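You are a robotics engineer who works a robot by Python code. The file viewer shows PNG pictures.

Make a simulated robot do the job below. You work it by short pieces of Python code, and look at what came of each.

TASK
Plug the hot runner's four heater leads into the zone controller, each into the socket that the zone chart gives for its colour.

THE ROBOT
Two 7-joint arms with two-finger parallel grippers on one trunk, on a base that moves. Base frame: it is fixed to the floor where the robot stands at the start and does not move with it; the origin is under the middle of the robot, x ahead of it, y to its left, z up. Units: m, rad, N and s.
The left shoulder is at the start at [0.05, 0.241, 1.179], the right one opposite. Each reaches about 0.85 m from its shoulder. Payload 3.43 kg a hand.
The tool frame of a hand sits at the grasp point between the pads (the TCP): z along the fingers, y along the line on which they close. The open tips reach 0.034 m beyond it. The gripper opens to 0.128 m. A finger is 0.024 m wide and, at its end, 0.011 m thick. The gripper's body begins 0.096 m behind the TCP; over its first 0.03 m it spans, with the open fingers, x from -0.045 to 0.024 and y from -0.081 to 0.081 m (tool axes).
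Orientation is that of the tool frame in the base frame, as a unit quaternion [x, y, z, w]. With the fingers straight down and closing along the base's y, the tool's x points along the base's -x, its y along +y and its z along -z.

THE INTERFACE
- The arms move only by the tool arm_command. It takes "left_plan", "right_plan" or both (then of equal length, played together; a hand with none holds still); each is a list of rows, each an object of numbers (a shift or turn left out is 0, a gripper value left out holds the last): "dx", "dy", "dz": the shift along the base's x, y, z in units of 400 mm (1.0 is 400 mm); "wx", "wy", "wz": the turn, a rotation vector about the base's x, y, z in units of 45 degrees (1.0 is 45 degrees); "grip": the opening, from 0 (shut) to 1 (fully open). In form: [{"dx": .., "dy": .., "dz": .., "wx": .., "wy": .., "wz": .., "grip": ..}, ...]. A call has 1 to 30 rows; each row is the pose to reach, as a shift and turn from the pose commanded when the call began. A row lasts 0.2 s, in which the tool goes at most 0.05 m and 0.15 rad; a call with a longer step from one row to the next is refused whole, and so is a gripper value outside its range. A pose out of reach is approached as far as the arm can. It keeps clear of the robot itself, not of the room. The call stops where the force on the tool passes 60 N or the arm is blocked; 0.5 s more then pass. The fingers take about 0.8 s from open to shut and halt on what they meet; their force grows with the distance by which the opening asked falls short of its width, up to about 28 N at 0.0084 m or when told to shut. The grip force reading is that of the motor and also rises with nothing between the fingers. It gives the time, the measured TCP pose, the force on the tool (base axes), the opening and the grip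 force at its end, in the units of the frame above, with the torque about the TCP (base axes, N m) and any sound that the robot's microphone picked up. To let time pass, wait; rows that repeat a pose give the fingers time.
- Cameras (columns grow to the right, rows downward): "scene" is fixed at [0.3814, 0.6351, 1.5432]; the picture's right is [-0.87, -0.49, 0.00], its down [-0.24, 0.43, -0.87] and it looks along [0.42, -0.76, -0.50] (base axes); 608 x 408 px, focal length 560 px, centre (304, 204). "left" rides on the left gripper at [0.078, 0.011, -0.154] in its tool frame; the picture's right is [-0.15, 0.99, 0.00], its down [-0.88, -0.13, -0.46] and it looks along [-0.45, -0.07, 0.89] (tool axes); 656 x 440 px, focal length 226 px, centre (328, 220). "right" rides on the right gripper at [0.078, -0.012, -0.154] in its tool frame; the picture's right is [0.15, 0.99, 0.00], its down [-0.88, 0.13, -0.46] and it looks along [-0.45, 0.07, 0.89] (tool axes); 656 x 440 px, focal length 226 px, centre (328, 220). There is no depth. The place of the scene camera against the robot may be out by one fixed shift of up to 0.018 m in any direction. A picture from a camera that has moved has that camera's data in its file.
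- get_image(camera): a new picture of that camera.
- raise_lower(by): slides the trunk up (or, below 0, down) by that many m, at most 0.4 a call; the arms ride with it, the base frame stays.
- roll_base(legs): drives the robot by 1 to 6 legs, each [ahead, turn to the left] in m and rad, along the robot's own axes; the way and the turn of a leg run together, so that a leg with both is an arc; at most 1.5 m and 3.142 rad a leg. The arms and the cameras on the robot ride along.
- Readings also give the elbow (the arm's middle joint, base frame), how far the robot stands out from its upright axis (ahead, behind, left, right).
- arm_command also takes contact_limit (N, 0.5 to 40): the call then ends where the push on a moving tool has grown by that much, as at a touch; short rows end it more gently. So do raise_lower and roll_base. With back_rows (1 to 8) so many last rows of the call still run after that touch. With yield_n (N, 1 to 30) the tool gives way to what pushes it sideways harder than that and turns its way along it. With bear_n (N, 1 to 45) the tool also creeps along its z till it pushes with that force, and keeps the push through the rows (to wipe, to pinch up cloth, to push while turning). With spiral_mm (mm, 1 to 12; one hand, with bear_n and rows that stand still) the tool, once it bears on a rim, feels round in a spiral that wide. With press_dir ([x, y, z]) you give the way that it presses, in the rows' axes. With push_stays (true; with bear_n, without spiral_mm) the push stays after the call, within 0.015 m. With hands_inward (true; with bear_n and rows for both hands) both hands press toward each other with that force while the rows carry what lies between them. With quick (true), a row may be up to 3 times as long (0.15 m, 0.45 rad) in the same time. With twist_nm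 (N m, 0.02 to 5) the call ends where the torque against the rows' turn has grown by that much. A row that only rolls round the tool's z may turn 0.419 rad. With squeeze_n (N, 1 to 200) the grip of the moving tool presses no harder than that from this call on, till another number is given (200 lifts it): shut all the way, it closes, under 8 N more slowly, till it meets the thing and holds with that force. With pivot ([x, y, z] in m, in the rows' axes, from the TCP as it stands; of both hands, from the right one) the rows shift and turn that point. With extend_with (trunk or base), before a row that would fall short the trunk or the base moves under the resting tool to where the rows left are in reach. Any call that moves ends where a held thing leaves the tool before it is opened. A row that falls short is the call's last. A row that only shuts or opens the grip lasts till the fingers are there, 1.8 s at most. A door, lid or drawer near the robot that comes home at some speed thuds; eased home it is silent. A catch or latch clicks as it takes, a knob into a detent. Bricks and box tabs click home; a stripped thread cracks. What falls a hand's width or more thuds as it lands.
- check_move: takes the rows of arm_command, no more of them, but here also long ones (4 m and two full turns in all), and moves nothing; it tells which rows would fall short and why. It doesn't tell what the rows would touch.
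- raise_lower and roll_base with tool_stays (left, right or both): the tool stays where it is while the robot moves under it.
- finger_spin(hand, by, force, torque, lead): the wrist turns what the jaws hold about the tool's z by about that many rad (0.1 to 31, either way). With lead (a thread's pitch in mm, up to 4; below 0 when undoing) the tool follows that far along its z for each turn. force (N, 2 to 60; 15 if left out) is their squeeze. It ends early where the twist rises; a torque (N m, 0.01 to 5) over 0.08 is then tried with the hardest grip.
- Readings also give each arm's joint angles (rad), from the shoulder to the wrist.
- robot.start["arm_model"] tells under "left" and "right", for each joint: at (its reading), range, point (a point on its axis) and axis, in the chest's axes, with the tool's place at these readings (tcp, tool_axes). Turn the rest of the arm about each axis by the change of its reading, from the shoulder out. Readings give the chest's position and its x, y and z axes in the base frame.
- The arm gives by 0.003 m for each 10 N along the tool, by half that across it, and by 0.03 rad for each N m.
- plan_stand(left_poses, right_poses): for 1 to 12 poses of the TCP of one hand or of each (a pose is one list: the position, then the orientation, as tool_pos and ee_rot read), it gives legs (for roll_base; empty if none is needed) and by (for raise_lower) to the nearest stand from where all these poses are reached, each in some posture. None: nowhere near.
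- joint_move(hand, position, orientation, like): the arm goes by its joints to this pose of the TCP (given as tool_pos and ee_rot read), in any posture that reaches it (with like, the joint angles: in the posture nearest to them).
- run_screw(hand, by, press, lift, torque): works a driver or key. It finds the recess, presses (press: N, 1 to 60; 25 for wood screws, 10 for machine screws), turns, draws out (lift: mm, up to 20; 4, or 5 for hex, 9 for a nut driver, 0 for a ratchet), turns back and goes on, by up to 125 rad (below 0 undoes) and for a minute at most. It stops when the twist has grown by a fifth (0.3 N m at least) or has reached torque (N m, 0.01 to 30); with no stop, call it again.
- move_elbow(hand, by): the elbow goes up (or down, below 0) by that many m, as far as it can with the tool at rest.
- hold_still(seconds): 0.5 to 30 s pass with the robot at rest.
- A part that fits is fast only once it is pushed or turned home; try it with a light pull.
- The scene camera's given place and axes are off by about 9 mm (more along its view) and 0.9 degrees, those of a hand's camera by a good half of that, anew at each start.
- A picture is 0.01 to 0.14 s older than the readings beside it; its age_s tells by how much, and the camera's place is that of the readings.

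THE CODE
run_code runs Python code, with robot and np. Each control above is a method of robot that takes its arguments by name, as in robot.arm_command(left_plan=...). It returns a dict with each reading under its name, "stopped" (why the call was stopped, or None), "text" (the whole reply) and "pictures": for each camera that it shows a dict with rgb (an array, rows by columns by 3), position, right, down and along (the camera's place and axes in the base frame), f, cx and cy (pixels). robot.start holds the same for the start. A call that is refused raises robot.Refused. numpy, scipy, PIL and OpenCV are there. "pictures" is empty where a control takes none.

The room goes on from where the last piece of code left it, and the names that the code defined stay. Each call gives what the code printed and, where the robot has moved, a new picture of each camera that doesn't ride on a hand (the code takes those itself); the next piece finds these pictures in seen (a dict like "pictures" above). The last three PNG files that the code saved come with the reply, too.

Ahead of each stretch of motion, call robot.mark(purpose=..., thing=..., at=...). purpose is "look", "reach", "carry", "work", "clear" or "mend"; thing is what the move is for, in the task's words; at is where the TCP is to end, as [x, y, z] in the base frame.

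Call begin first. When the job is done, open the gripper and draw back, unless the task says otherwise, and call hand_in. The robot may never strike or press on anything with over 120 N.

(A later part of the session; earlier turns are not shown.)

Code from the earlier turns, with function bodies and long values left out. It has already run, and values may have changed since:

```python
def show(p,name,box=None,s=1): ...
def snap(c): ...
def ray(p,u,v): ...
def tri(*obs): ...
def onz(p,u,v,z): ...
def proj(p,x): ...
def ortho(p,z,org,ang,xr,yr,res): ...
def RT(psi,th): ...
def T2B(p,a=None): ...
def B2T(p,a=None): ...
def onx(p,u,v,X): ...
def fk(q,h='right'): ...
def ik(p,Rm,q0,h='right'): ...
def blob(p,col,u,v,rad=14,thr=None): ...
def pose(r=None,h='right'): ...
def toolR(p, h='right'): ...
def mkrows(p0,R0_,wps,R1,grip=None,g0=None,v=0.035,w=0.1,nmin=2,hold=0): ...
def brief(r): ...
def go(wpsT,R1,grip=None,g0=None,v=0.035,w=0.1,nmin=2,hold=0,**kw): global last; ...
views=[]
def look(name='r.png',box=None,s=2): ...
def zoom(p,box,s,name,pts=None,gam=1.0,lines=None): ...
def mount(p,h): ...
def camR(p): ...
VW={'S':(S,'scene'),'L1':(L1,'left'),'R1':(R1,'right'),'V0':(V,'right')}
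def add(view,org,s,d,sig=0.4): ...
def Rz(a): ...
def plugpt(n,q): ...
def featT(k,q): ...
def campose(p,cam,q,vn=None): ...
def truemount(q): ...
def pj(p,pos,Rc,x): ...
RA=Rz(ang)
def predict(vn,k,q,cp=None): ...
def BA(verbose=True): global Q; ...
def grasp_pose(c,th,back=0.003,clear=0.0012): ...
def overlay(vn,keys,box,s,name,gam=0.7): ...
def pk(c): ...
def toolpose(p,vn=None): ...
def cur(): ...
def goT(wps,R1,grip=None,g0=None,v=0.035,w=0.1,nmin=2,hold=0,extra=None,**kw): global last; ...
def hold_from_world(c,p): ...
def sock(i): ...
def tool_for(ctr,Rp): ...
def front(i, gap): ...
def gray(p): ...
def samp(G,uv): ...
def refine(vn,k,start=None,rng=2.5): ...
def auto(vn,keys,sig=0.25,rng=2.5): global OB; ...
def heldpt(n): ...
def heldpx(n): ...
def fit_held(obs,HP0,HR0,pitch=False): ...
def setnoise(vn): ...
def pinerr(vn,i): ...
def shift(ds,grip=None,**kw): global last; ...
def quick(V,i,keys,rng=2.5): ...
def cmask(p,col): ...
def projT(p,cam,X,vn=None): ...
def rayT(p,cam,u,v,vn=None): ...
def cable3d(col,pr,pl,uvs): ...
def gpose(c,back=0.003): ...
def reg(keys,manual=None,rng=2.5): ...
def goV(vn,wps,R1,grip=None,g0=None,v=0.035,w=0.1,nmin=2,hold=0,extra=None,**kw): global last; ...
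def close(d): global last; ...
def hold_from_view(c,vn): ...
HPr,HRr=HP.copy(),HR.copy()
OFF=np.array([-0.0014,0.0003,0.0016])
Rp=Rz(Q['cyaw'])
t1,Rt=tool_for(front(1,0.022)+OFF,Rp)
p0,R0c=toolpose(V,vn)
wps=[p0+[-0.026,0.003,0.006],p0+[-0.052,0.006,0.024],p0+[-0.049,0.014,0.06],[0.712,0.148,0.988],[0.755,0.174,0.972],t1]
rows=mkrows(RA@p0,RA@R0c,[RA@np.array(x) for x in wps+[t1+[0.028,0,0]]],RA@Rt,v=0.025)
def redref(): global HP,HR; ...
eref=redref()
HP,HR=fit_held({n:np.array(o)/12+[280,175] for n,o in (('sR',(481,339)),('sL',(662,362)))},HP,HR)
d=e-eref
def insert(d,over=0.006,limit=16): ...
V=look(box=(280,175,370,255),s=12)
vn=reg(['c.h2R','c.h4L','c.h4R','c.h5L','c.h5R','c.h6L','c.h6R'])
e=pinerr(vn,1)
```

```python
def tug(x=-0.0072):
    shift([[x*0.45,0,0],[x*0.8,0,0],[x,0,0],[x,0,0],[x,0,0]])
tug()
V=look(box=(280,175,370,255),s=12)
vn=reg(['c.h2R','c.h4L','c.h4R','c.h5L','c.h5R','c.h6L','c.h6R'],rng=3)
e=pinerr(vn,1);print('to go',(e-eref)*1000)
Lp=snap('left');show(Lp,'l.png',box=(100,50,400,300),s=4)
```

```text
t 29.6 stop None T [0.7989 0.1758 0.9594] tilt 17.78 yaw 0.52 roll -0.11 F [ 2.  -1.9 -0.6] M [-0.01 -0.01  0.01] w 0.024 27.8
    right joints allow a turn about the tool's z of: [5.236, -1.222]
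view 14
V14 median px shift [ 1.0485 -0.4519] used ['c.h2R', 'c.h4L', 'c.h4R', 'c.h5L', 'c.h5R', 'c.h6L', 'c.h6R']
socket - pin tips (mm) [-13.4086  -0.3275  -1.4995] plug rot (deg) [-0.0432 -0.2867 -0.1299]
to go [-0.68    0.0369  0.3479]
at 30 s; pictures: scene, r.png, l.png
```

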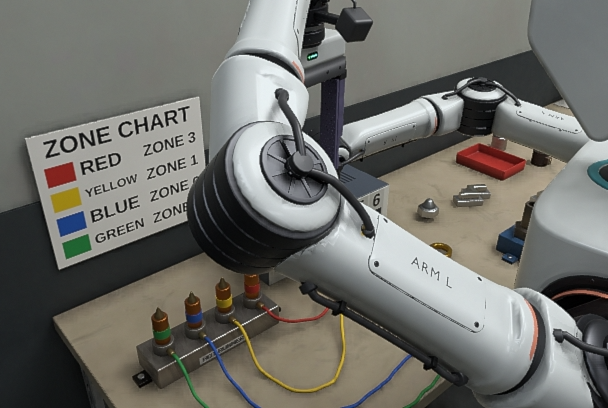

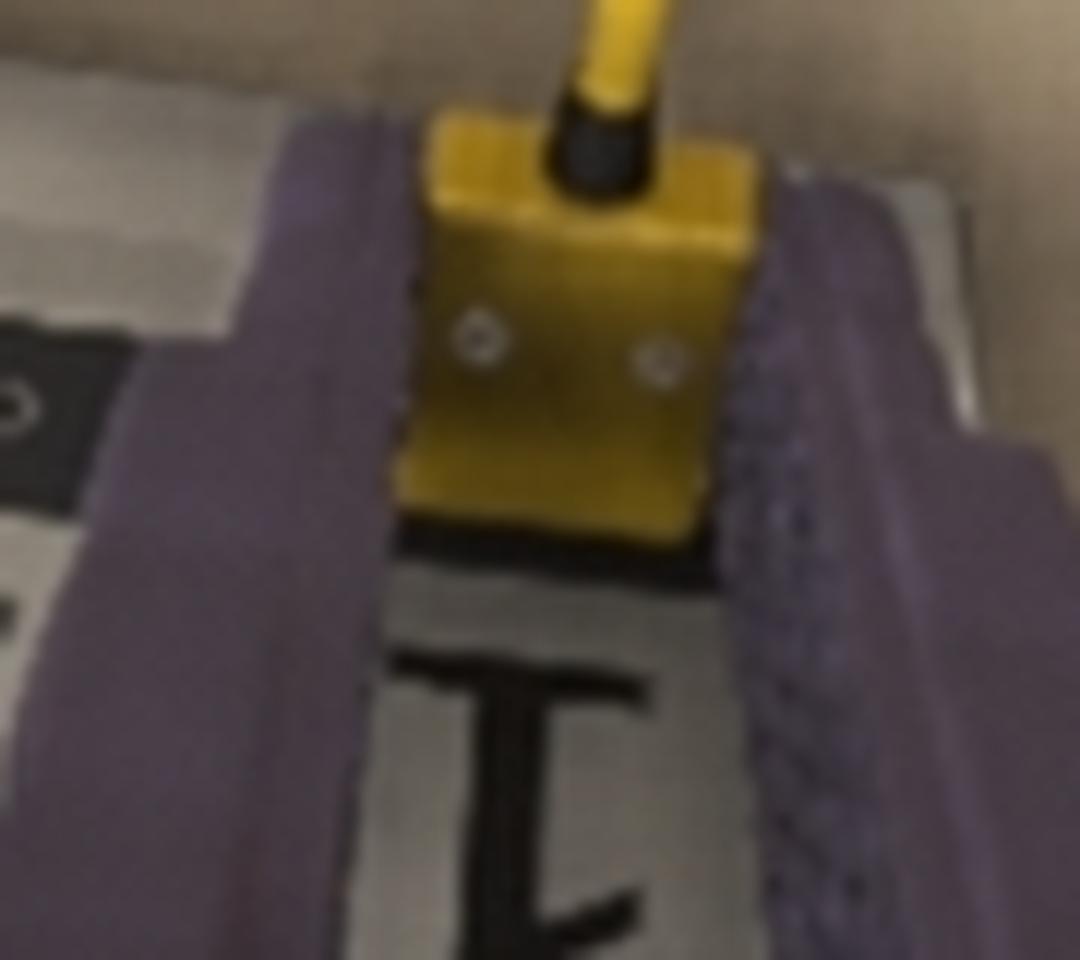

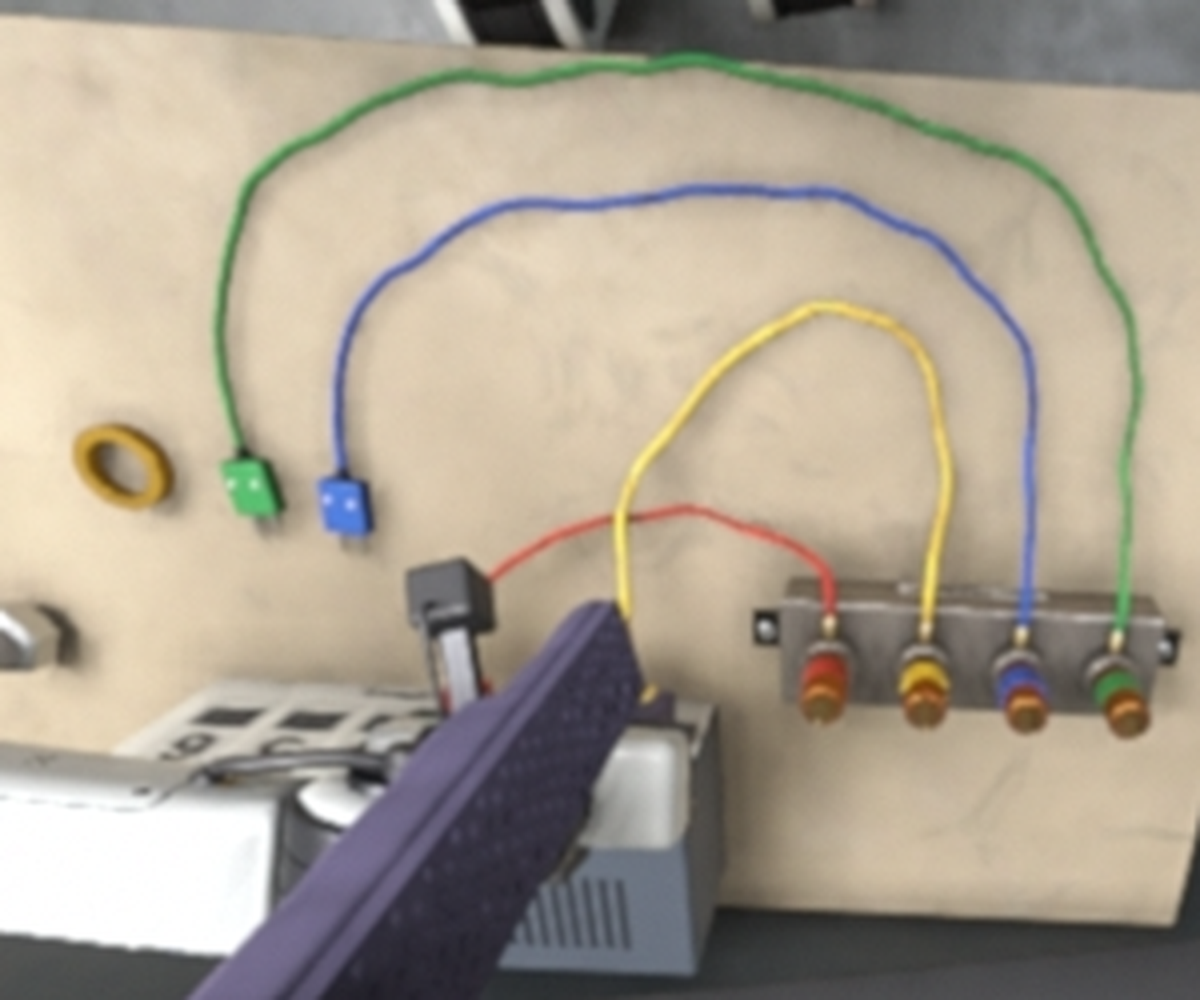

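```python
g,Rg=gpose('green');print(g,Q['greenA'])
p0,R0c=toolpose(V,vn)
robot.mark(purpose="clear",thing="yellow heater lead's plug",at=T2B(p0+[-0.012,0,0.036]).tolist())
last=robot.arm_command(right_plan=[dict(grip=0.29)]);brief(last)
robot.mark(purpose="reach",thing="green heater lead's plug",at=T2B(g).tolist())
pre=g-Rg[:,2]*0.02
wps=[p0+[-0.012,0,0.034],[0.75,0.10,1.005],[0.69,-0.02,0.985],g-Rg[:,2]*0.042,pre]
goT(wps,Rg,v=0.033)
V=look()
zoom(V,(270,150,400,280),8,'a.png',gam=0.7)
vn=reg(['blue.sL','blue.sR','green.sL','green.sR'],rng=3);print(toolpose(V,vn)[0])
```

```text
[ 0.6837 -0.0525  0.9157] 0.06490203212089844
t 30.4 stop None T [0.7972 0.1788 0.9601] tilt 17.78 yaw 0.52 roll -0.11 F [ 0.3 -0.4 -0.1] M [-0.04 -0.01 -0.01] w 0.0369 0.1
    right joints allow a turn about the tool's z of: [5.236, -1.222]
t 33.5 stop None T [ 0.6773 -0.053   0.934 ] tilt 18.03 yaw 3.45 roll -0.06 F [ 0.2 -0.7  0.1] M [0.02 0.04 0.02] w 0.0369 0.1
    right joints allow a turn about the tool's z of: [4.712, -1.396]
  cam-derived [ 0.6761 -0.0539  0.9332] rot err deg [-0.08 -0.21 -0.29] pos err mm [-1.4 -1.  -1.5]
view 15
V15 median px shift [0.1542 0.1064] used ['blue.sL', 'blue.sR', 'green.sL', 'green.sR']
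[ 0.676  -0.054   0.9332]
at 33 s; pictures: scene, r.png, a.png
```

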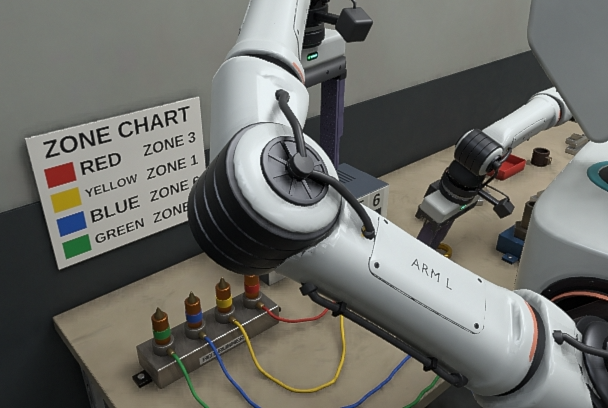

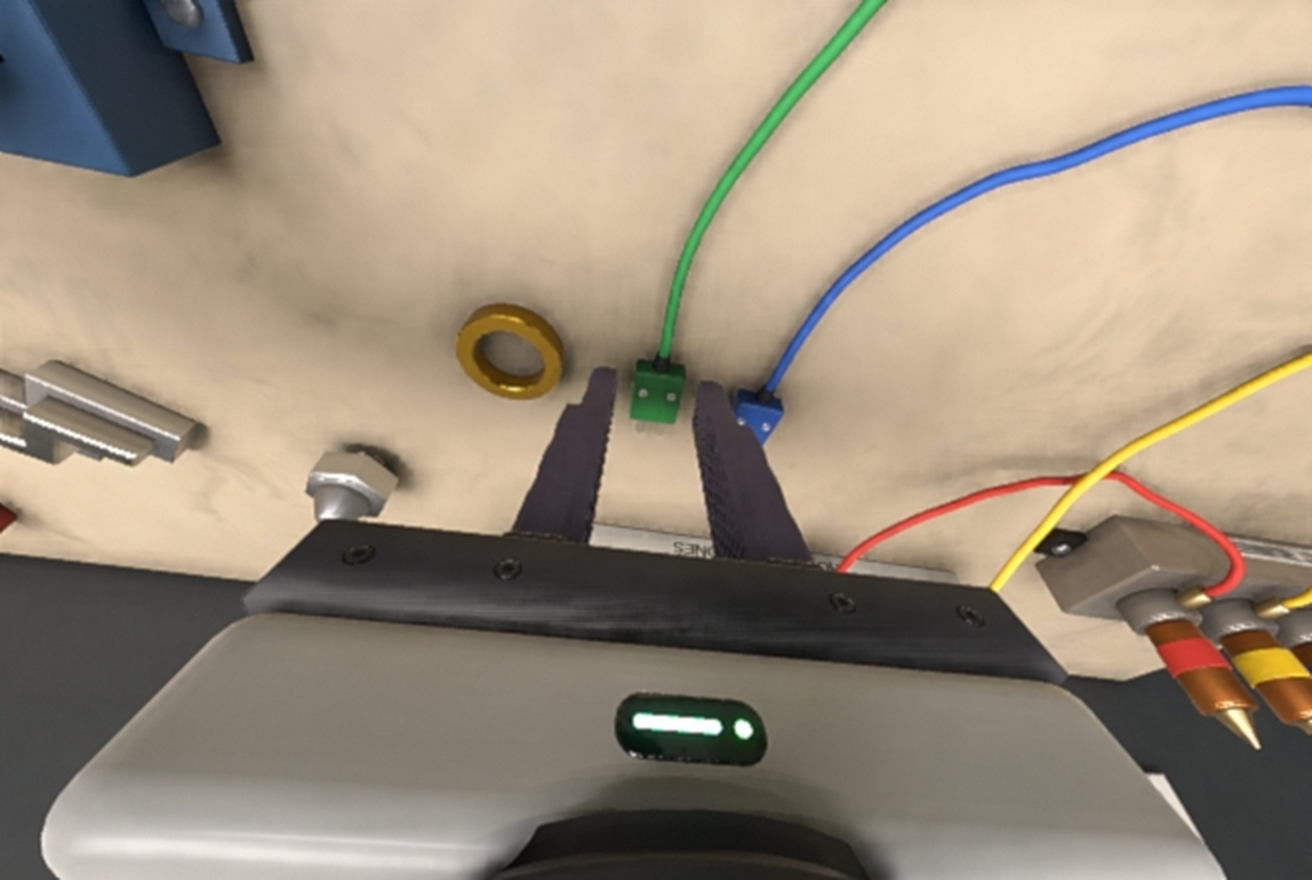

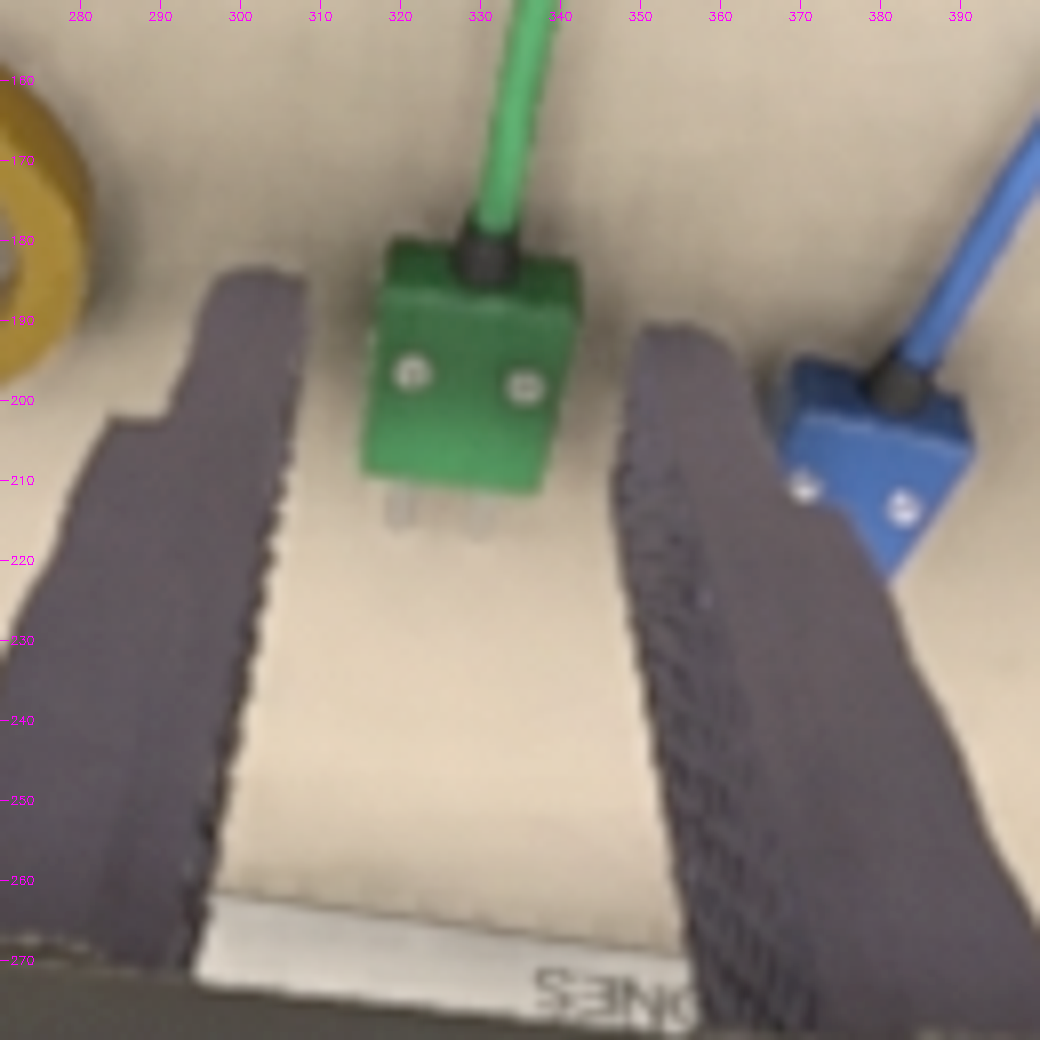

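```python
g,Rg=gpose('green');print(g)
goV(vn,[g],Rg,v=0.01,contact_limit=4)
Vpre=look('a.png',box=(270,150,400,280),s=8)
vn=reg(['green.sL','green.sR'],rng=3);pp=toolpose(Vpre,vn)[0];print(pp,g-pp)
if np.abs(g-pp).max()<0.002:
    close(g-pp)
    V=look(box=(270,150,400,280),s=8)
```

```text
[ 0.6837 -0.0524  0.9157]
t 34.6 stop None T [ 0.6847 -0.0527  0.9164] tilt 17.83 yaw 3.85 roll 0.21 F [ 1.1 -0.2  0.8] M [0.01 0.04 0.04] w 0.0369 0.0
    right joints allow a turn about the tool's z of: [4.712, -1.396]
  cam-derived [ 0.6839 -0.0525  0.9165] rot err deg [0.22 0.24 0.2 ] pos err mm [ 0.2 -0.   0.8]
view 16
V16 median px shift [0.8776 0.5692] used ['green.sL', 'green.sR']
[ 0.6838 -0.053   0.9163] [-0.      0.0006 -0.0006]
t 35.6 stop None T [ 0.6857 -0.0524  0.9161] tilt 17.63 yaw 3.71 roll 0.08 F [-0.9 -0.5  0. ] M [-0.01 -0.03 -0.01] w 0.0241 28.4
    right joints allow a turn about the tool's z of: [4.712, -1.396]
view 17
at 36 s; pictures: scene, a.png, r.png
```

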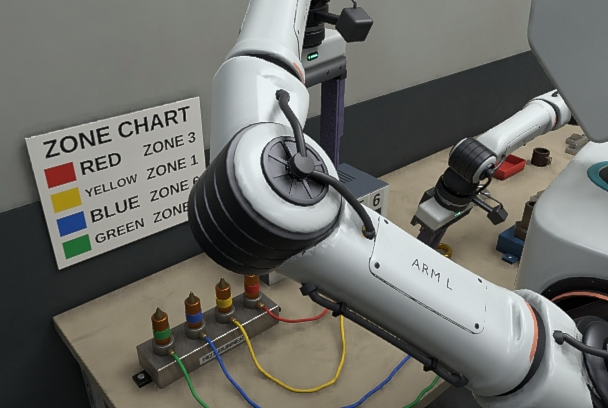

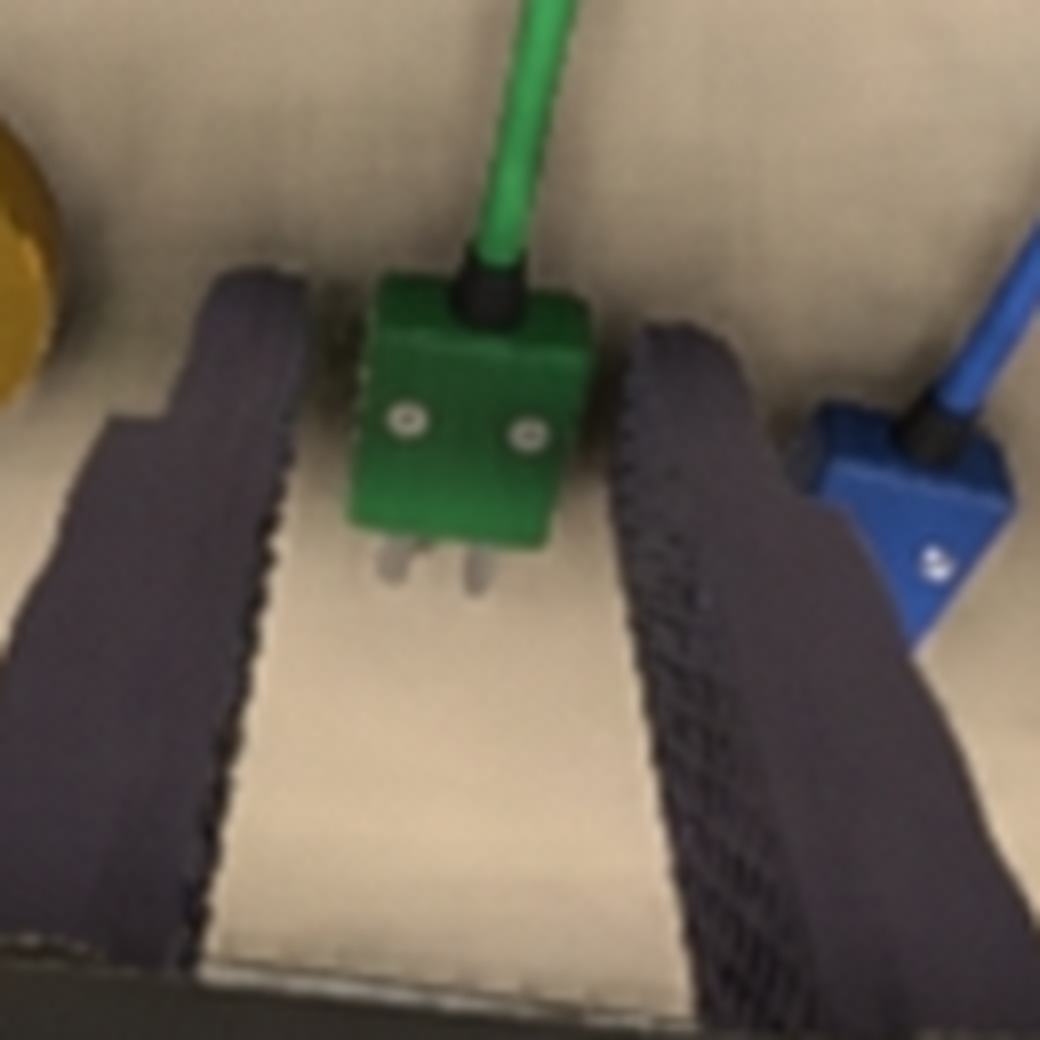

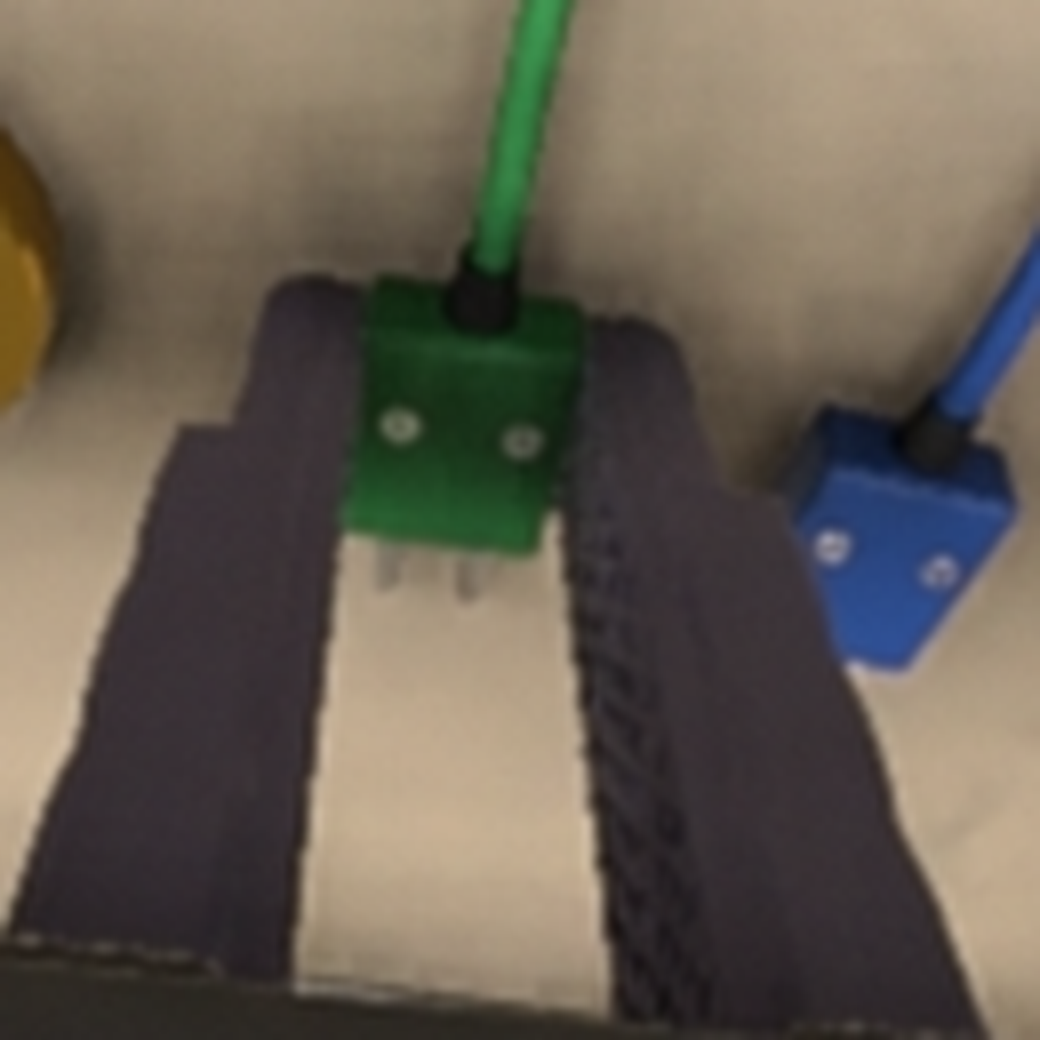

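```python
vn=reg(['blue.sL','blue.sR'],rng=3);print(toolpose(V,vn)[0])
HP,HR=hold_from_view('green',vn);print(HP)
HP,HR=fit_held({n:np.array(o)/8+[270,150] for n,o in (('sR',(399,426)),('sL',(521,441)))},HP,HR);print(HP)
Rp=Rz(Q['cyaw'])
t1,Rt=tool_for(front(4,0.022)+OFF,Rp);print(t1)
p0,R0c=toolpose(V,vn)
wps=[p0+[0.0,0.004,0.035],[0.692,0.0,0.99],[0.715,0.048,0.992],[0.752,0.036,0.972],t1]
robot.mark(purpose="carry",thing="green heater lead's plug to zone 4",at=T2B(tool_for(front(4,0)+OFF,Rp)[0]).tolist())
goV(vn,wps,Rt,v=0.025)
V=look()
zoom(V,(280,175,370,255),12,'a.png',gam=0.7)
vn=reg(['c.h4L','c.h4R','c.h1R','c.h1L','c.h2L','c.h2R','c.h5R','c.h6L','c.h6R'],rng=3)
e=pinerr(vn,4);d=e-eref;print('to go',d*1000)
```

```text
V17 median px shift [0.8635 0.3302] used ['blue.sL', 'blue.sR']
[ 0.6843 -0.0526  0.9149]
[-0.0033  0.0005  0.0319]
held shift (plug axes, mm) [ 0.2565 -0.678   0.0159] pitch 0.001651637551907507 res 0.6780487778676136
[-0.0035 -0.0002  0.0319]
[0.7775 0.0261 0.9587]
t 38.4 stop None T [0.7785 0.0262 0.9596] tilt 18.03 yaw 0.95 roll -0.25 F [-0.6  0.1 -0.3] M [-0.    0.01  0.02] w 0.0239 28.2
    right joints allow a turn about the tool's z of: [4.887, -1.222]
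  cam-derived [0.7776 0.0252 0.9588] rot err deg [-0.21 -0.16  0.16] pos err mm [ 0.1 -0.8  0.1]
view 18
V18 median px shift [-0.5165 -0.2212] used ['c.h4L', 'c.h4R', 'c.h2L', 'c.h2R', 'c.h5R', 'c.h6L', 'c.h6R']
socket - pin tips (mm) [ 9.3676  0.0244 -2.4604] plug rot (deg) [-0.1841 -0.1691  0.2032]
to go [22.0961  0.3887 -0.613 ]
at 38 s; pictures: scene, r.png, a.png
```

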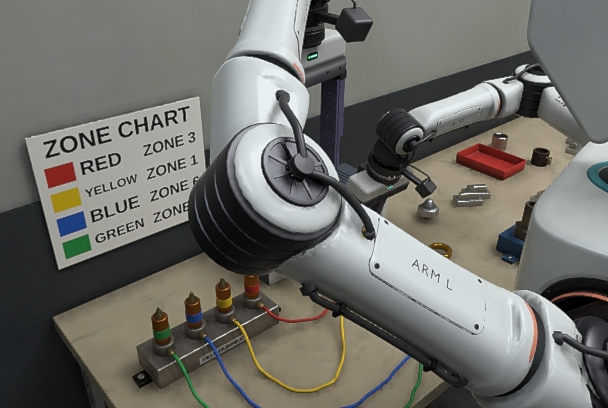

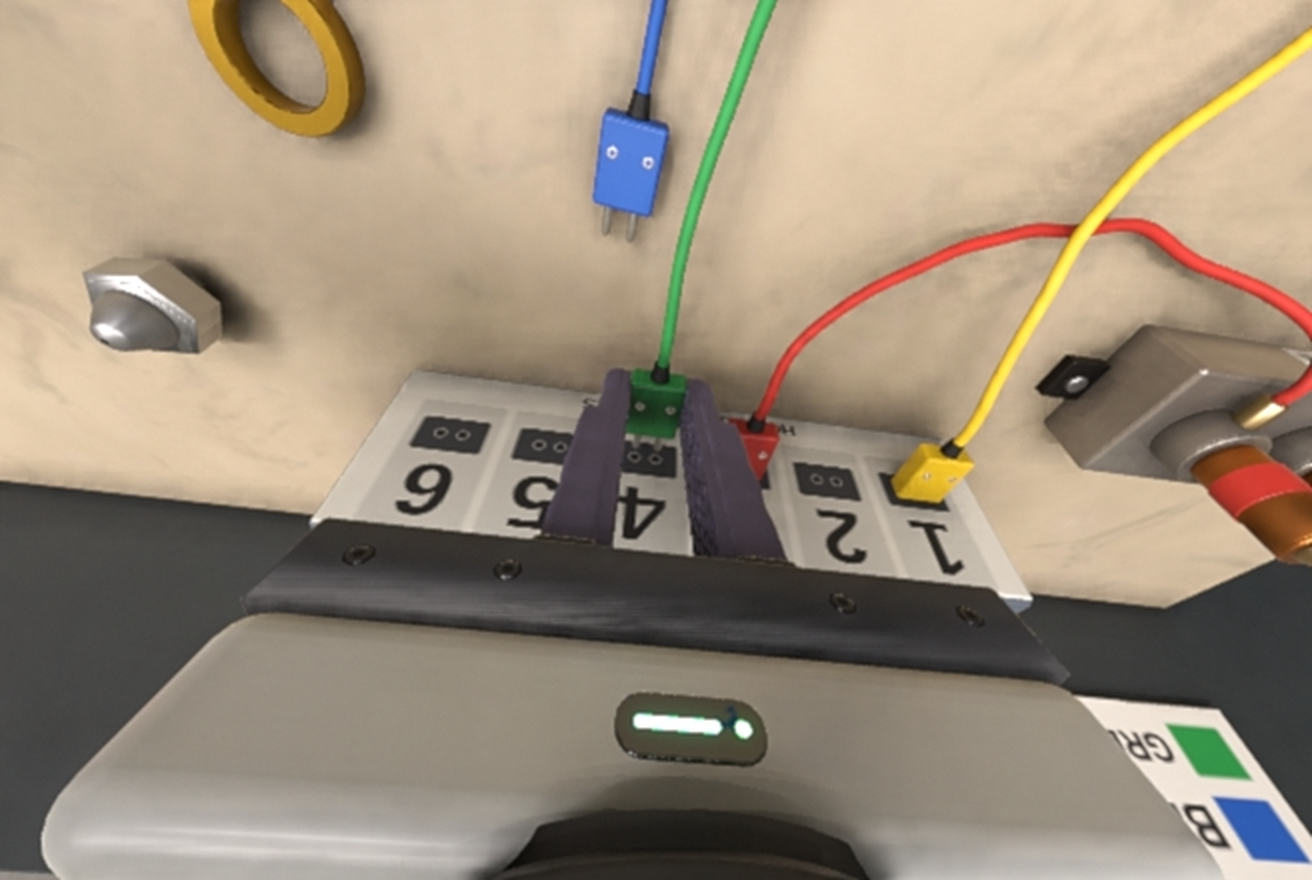

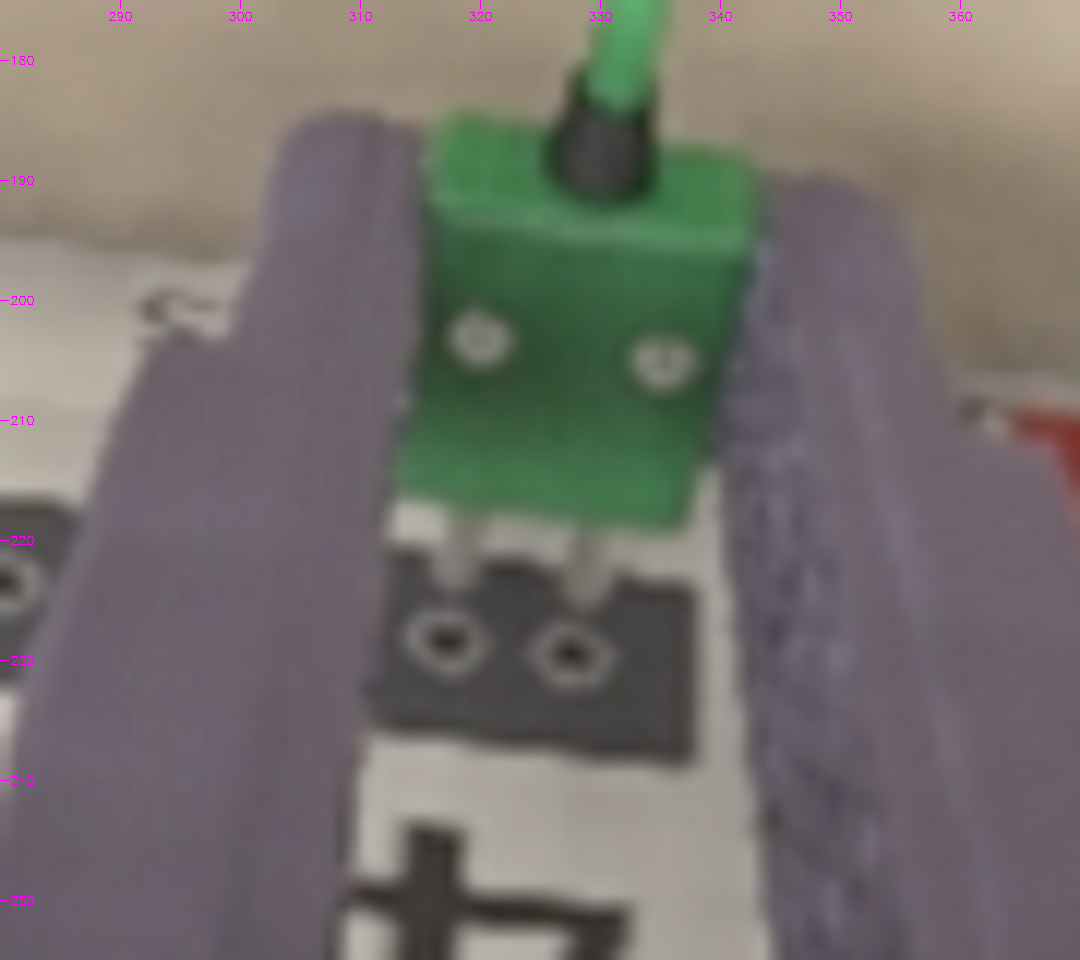

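```python
HP=np.array([-0.0039,0,0.0327])
HP,HR=fit_held({n:np.array(o)/12+[280,175] for n,o in (('sR',(480,339)),('sL',(663,362)))},HP,HR);print(HP)
e=pinerr(vn,4);d=e-eref;print('to go',d*1000)
robot.mark(purpose="work",thing="green heater lead's plug into zone 4",at=T2B(tool_for(front(4,0)+OFF,Rp)[0]).tolist())
insert(d)
V=look(box=(280,175,370,255),s=12)
vn=reg(['c.h2R','c.h2L','c.h5R','c.h6L','c.h6R','blue.sL','blue.sR'],rng=3)
e=pinerr(vn,4);print('to go',(e-eref)*1000)
```

```text
held shift (plug axes, mm) [-0.0203 -0.0228 -0.0097] pitch -0.0003161544052293076 res 0.1409464522747125
[-0.0039 -0.      0.0327]
socket - pin tips (mm) [ 8.7846 -0.1079 -1.8259] plug rot (deg) [-0.1841 -0.1694  0.2032]
to go [21.5131  0.2565  0.0215]
t 41.0 stop None T [0.8003 0.0267 0.9586] tilt 16.83 yaw 0.66 roll -0.06 F [-11.6  -3.8  -0.2] M [-0.05  0.34 -0.06] w 0.0239 28.1
    right joints allow a turn about the tool's z of: [4.887, -1.222]
    heard: snap
view 19
V19 median px shift [ 0.7033 -0.3649] used ['c.h2R', 'c.h2L', 'c.h5R', 'c.h6L', 'c.h6R', 'blue.sL', 'blue.sR']
socket - pin tips (mm) [-13.4718  -0.4864  -1.0277] plug rot (deg) [-0.1829  0.8979  0.1194]
to go [-0.7433 -0.122   0.8197]
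at 41 s; pictures: scene, r.png
```

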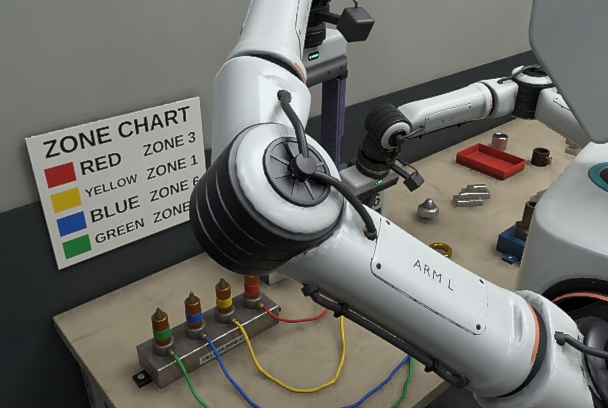

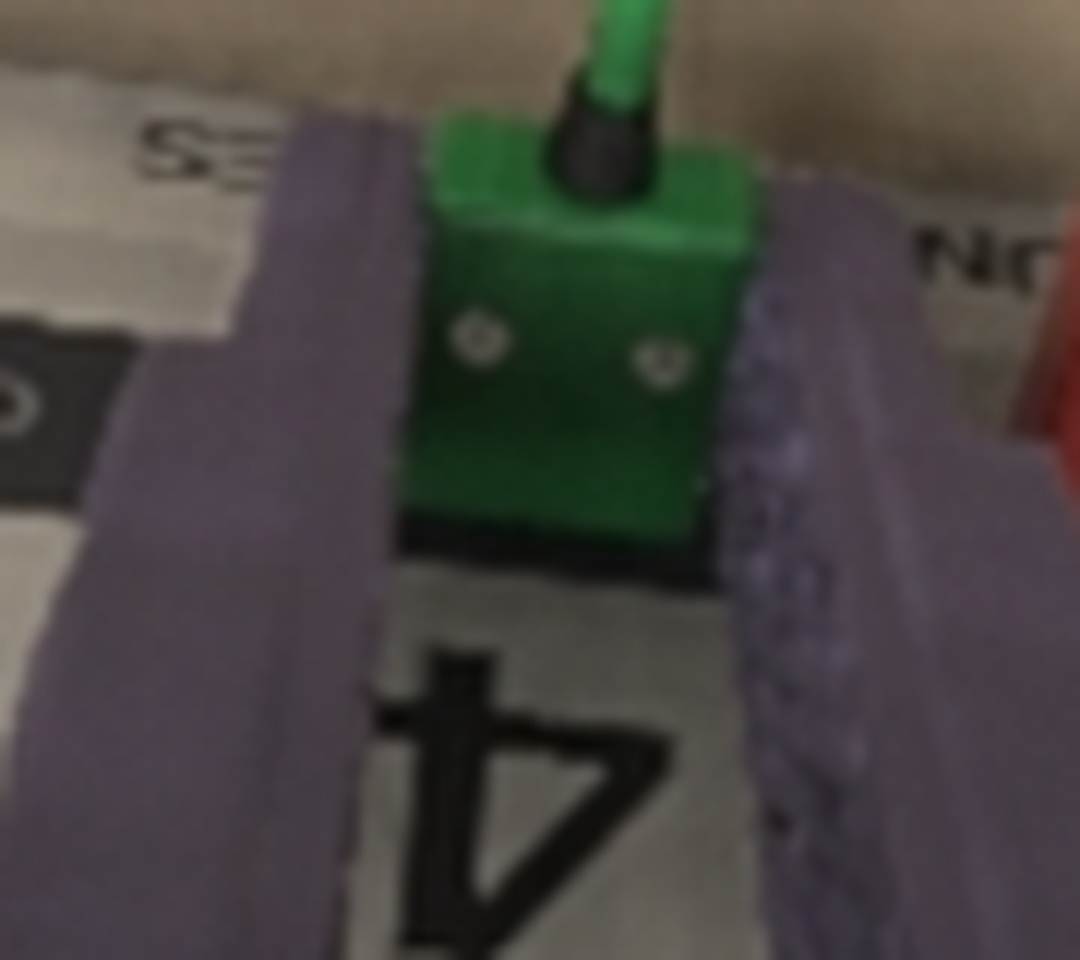

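```python
tug()
V=look(s=2)
vn=reg(['c.h2R','c.h2L','c.h5R','c.h6L','c.h6R','blue.sL','blue.sR'],rng=3)
e=pinerr(vn,4);print('to go',(e-eref)*1000)
Lp=snap('left');show(Lp,'l.png',box=(100,50,400,300),s=4)
m=cmask(V,'green');uvs=[]
for v in (5,25,45,65,85,105,125,145,165):
    w=np.clip(m[v,320:420],0,None);uvs.append((round(320.5+(w*np.arange(100)).sum()/w.sum(),1),v+.5))
gc=cable3d('green',V,Lp,uvs)
print(Q['blueX'],Q['blueY'],Q['blueA'])
```

```text
t 42.1 stop None T [0.8006 0.0267 0.96  ] tilt 17.89 yaw 0.52 roll -0.09 F [ 2.6 -2.4 -2.5] M [-0.03  0.04  0.02] w 0.0239 28.3
    right joints allow a turn about the tool's z of: [4.887, -1.222]
view 20
V20 median px shift [1.0544 0.0802] used ['c.h2R', 'c.h2L', 'c.h5R', 'c.h6L', 'c.h6R', 'blue.sL', 'blue.sR']
socket - pin tips (mm) [-13.5775  -0.4657  -0.9943] plug rot (deg) [-0.0588 -0.119  -0.0137]
to go [-0.849  -0.1013  0.8531]
(np.float64(384.3), 5.5) [0.6764 0.0389 0.913 ] 26
(np.float64(376.4), 25.5) [0.685  0.0366 0.9165] 35
(np.float64(368.9), 45.5) [0.6946 0.0349 0.9165] 38
(np.float64(361.3), 65.5) [0.705  0.0329 0.917 ] 28
(np.float64(353.7), 85.5) [0.7159 0.0303 0.9205] 31
(np.float64(347.0), 105.5) [0.7274 0.0282 0.9245] 18
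(np.float64(341.5), 125.5) [0.7401 0.0268 0.9275] 17
(np.float64(337.5), 145.5) [0.7534 0.0263 0.9315] 13
(np.float64(334.3), 165.5) [0.7693 0.0266 0.9335] 0
0.7052683225283815 0.0011002058377786654 -0.07972200922714547
at 42 s; pictures: scene, r.png, l.png
```

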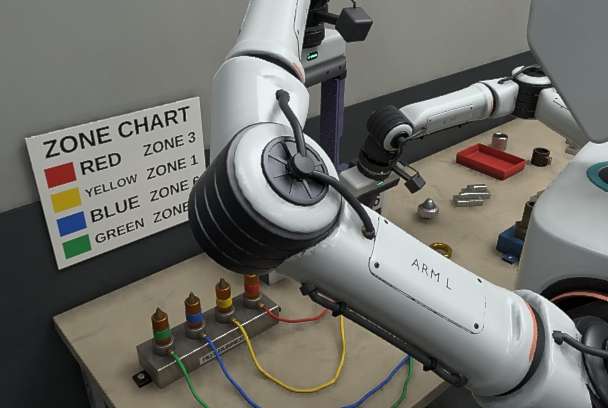

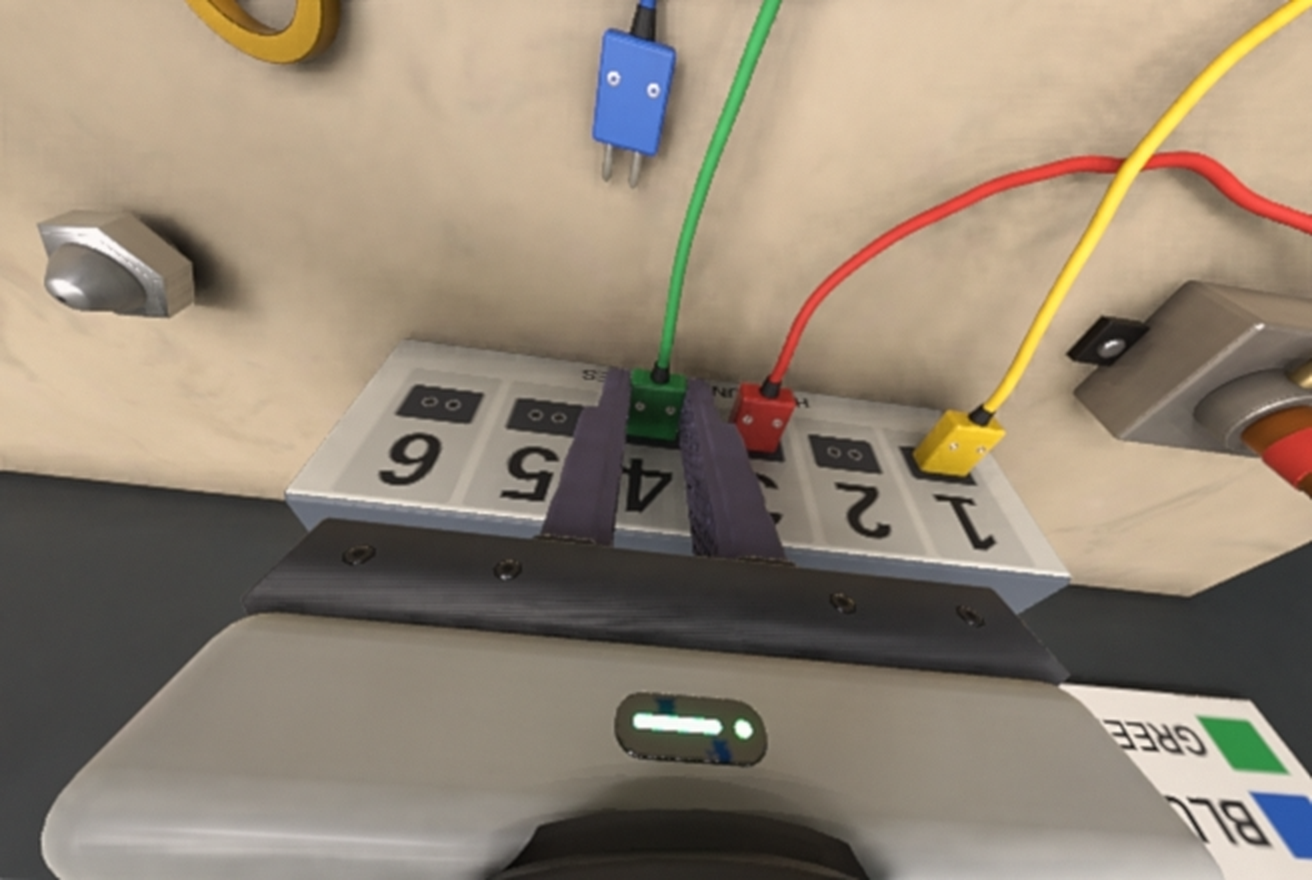

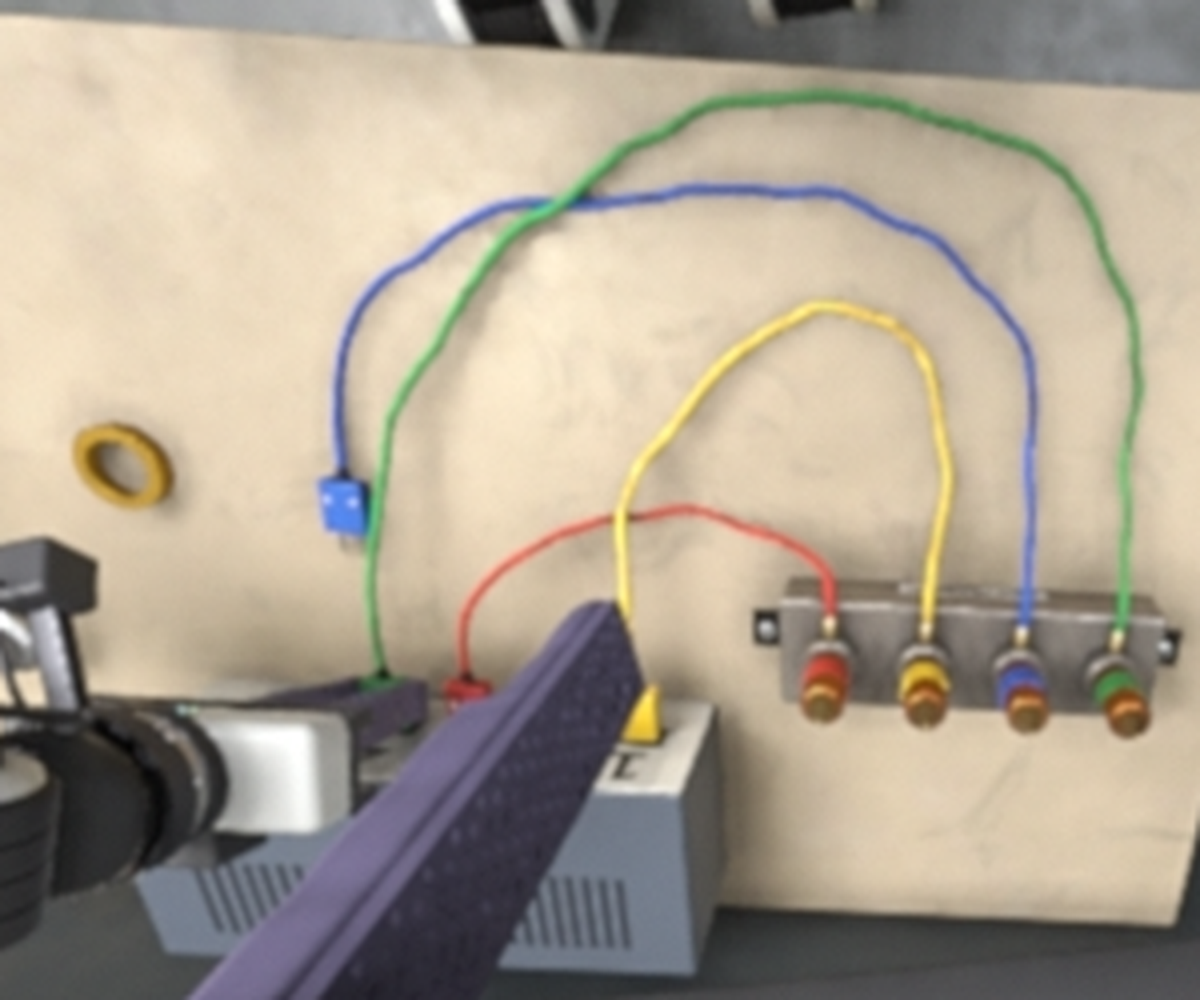

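```python
g,Rg=gpose('blue');print(g,Q['blueA'])
p0,R0c=toolpose(V,vn)
robot.mark(purpose="clear",thing="green heater lead's plug",at=T2B(p0+[-0.012,0,0.036]).tolist())
last=robot.arm_command(right_plan=[dict(grip=0.28)]);brief(last)
robot.mark(purpose="reach",thing="blue heater lead's plug",at=T2B(g).tolist())
wps=[p0+[-0.012,0,0.032],[0.745,0.0,0.995],g+[-0.002,-0.012,0.058],g+[-0.007,-0.007,0.032],g+[-0.005,-0.002,0.016]]
goT(wps,Rg,v=0.028)
V=look()
zoom(V,(270,150,400,280),8,'a.png',gam=0.7)
vn=reg(['blue.sL','blue.sR'],rng=3);print(toolpose(V,vn)[0])
```

```text
[0.6918 0.0022 0.9157] -0.07972200922714547
t 42.9 stop None T [0.7992 0.0283 0.96  ] tilt 17.89 yaw 0.52 roll -0.09 F [-0.7  0.3  0.2] M [-0.02 -0.01 -0.03] w 0.036 0.1
    right joints allow a turn about the tool's z of: [4.887, -1.222]
t 45.1 stop None T [ 0.6863 -0.001   0.9313] tilt 18.00 yaw -4.46 roll -0.10 F [ 0.5 -0.1 -0.2] M [0.01 0.01 0.03] w 0.036 0.0
    right joints allow a turn about the tool's z of: [4.538, -1.745]
  cam-derived [ 0.6859 -0.0018  0.9308] rot err deg [-0.11  0.08  0.04] pos err mm [-0.9 -2.  -0.9]
view 21
V21 median px shift [-0.3238  0.4935] used ['blue.sL', 'blue.sR']
[ 0.6856 -0.0016  0.9306]
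at 45 s; pictures: scene, r.png, a.png
```

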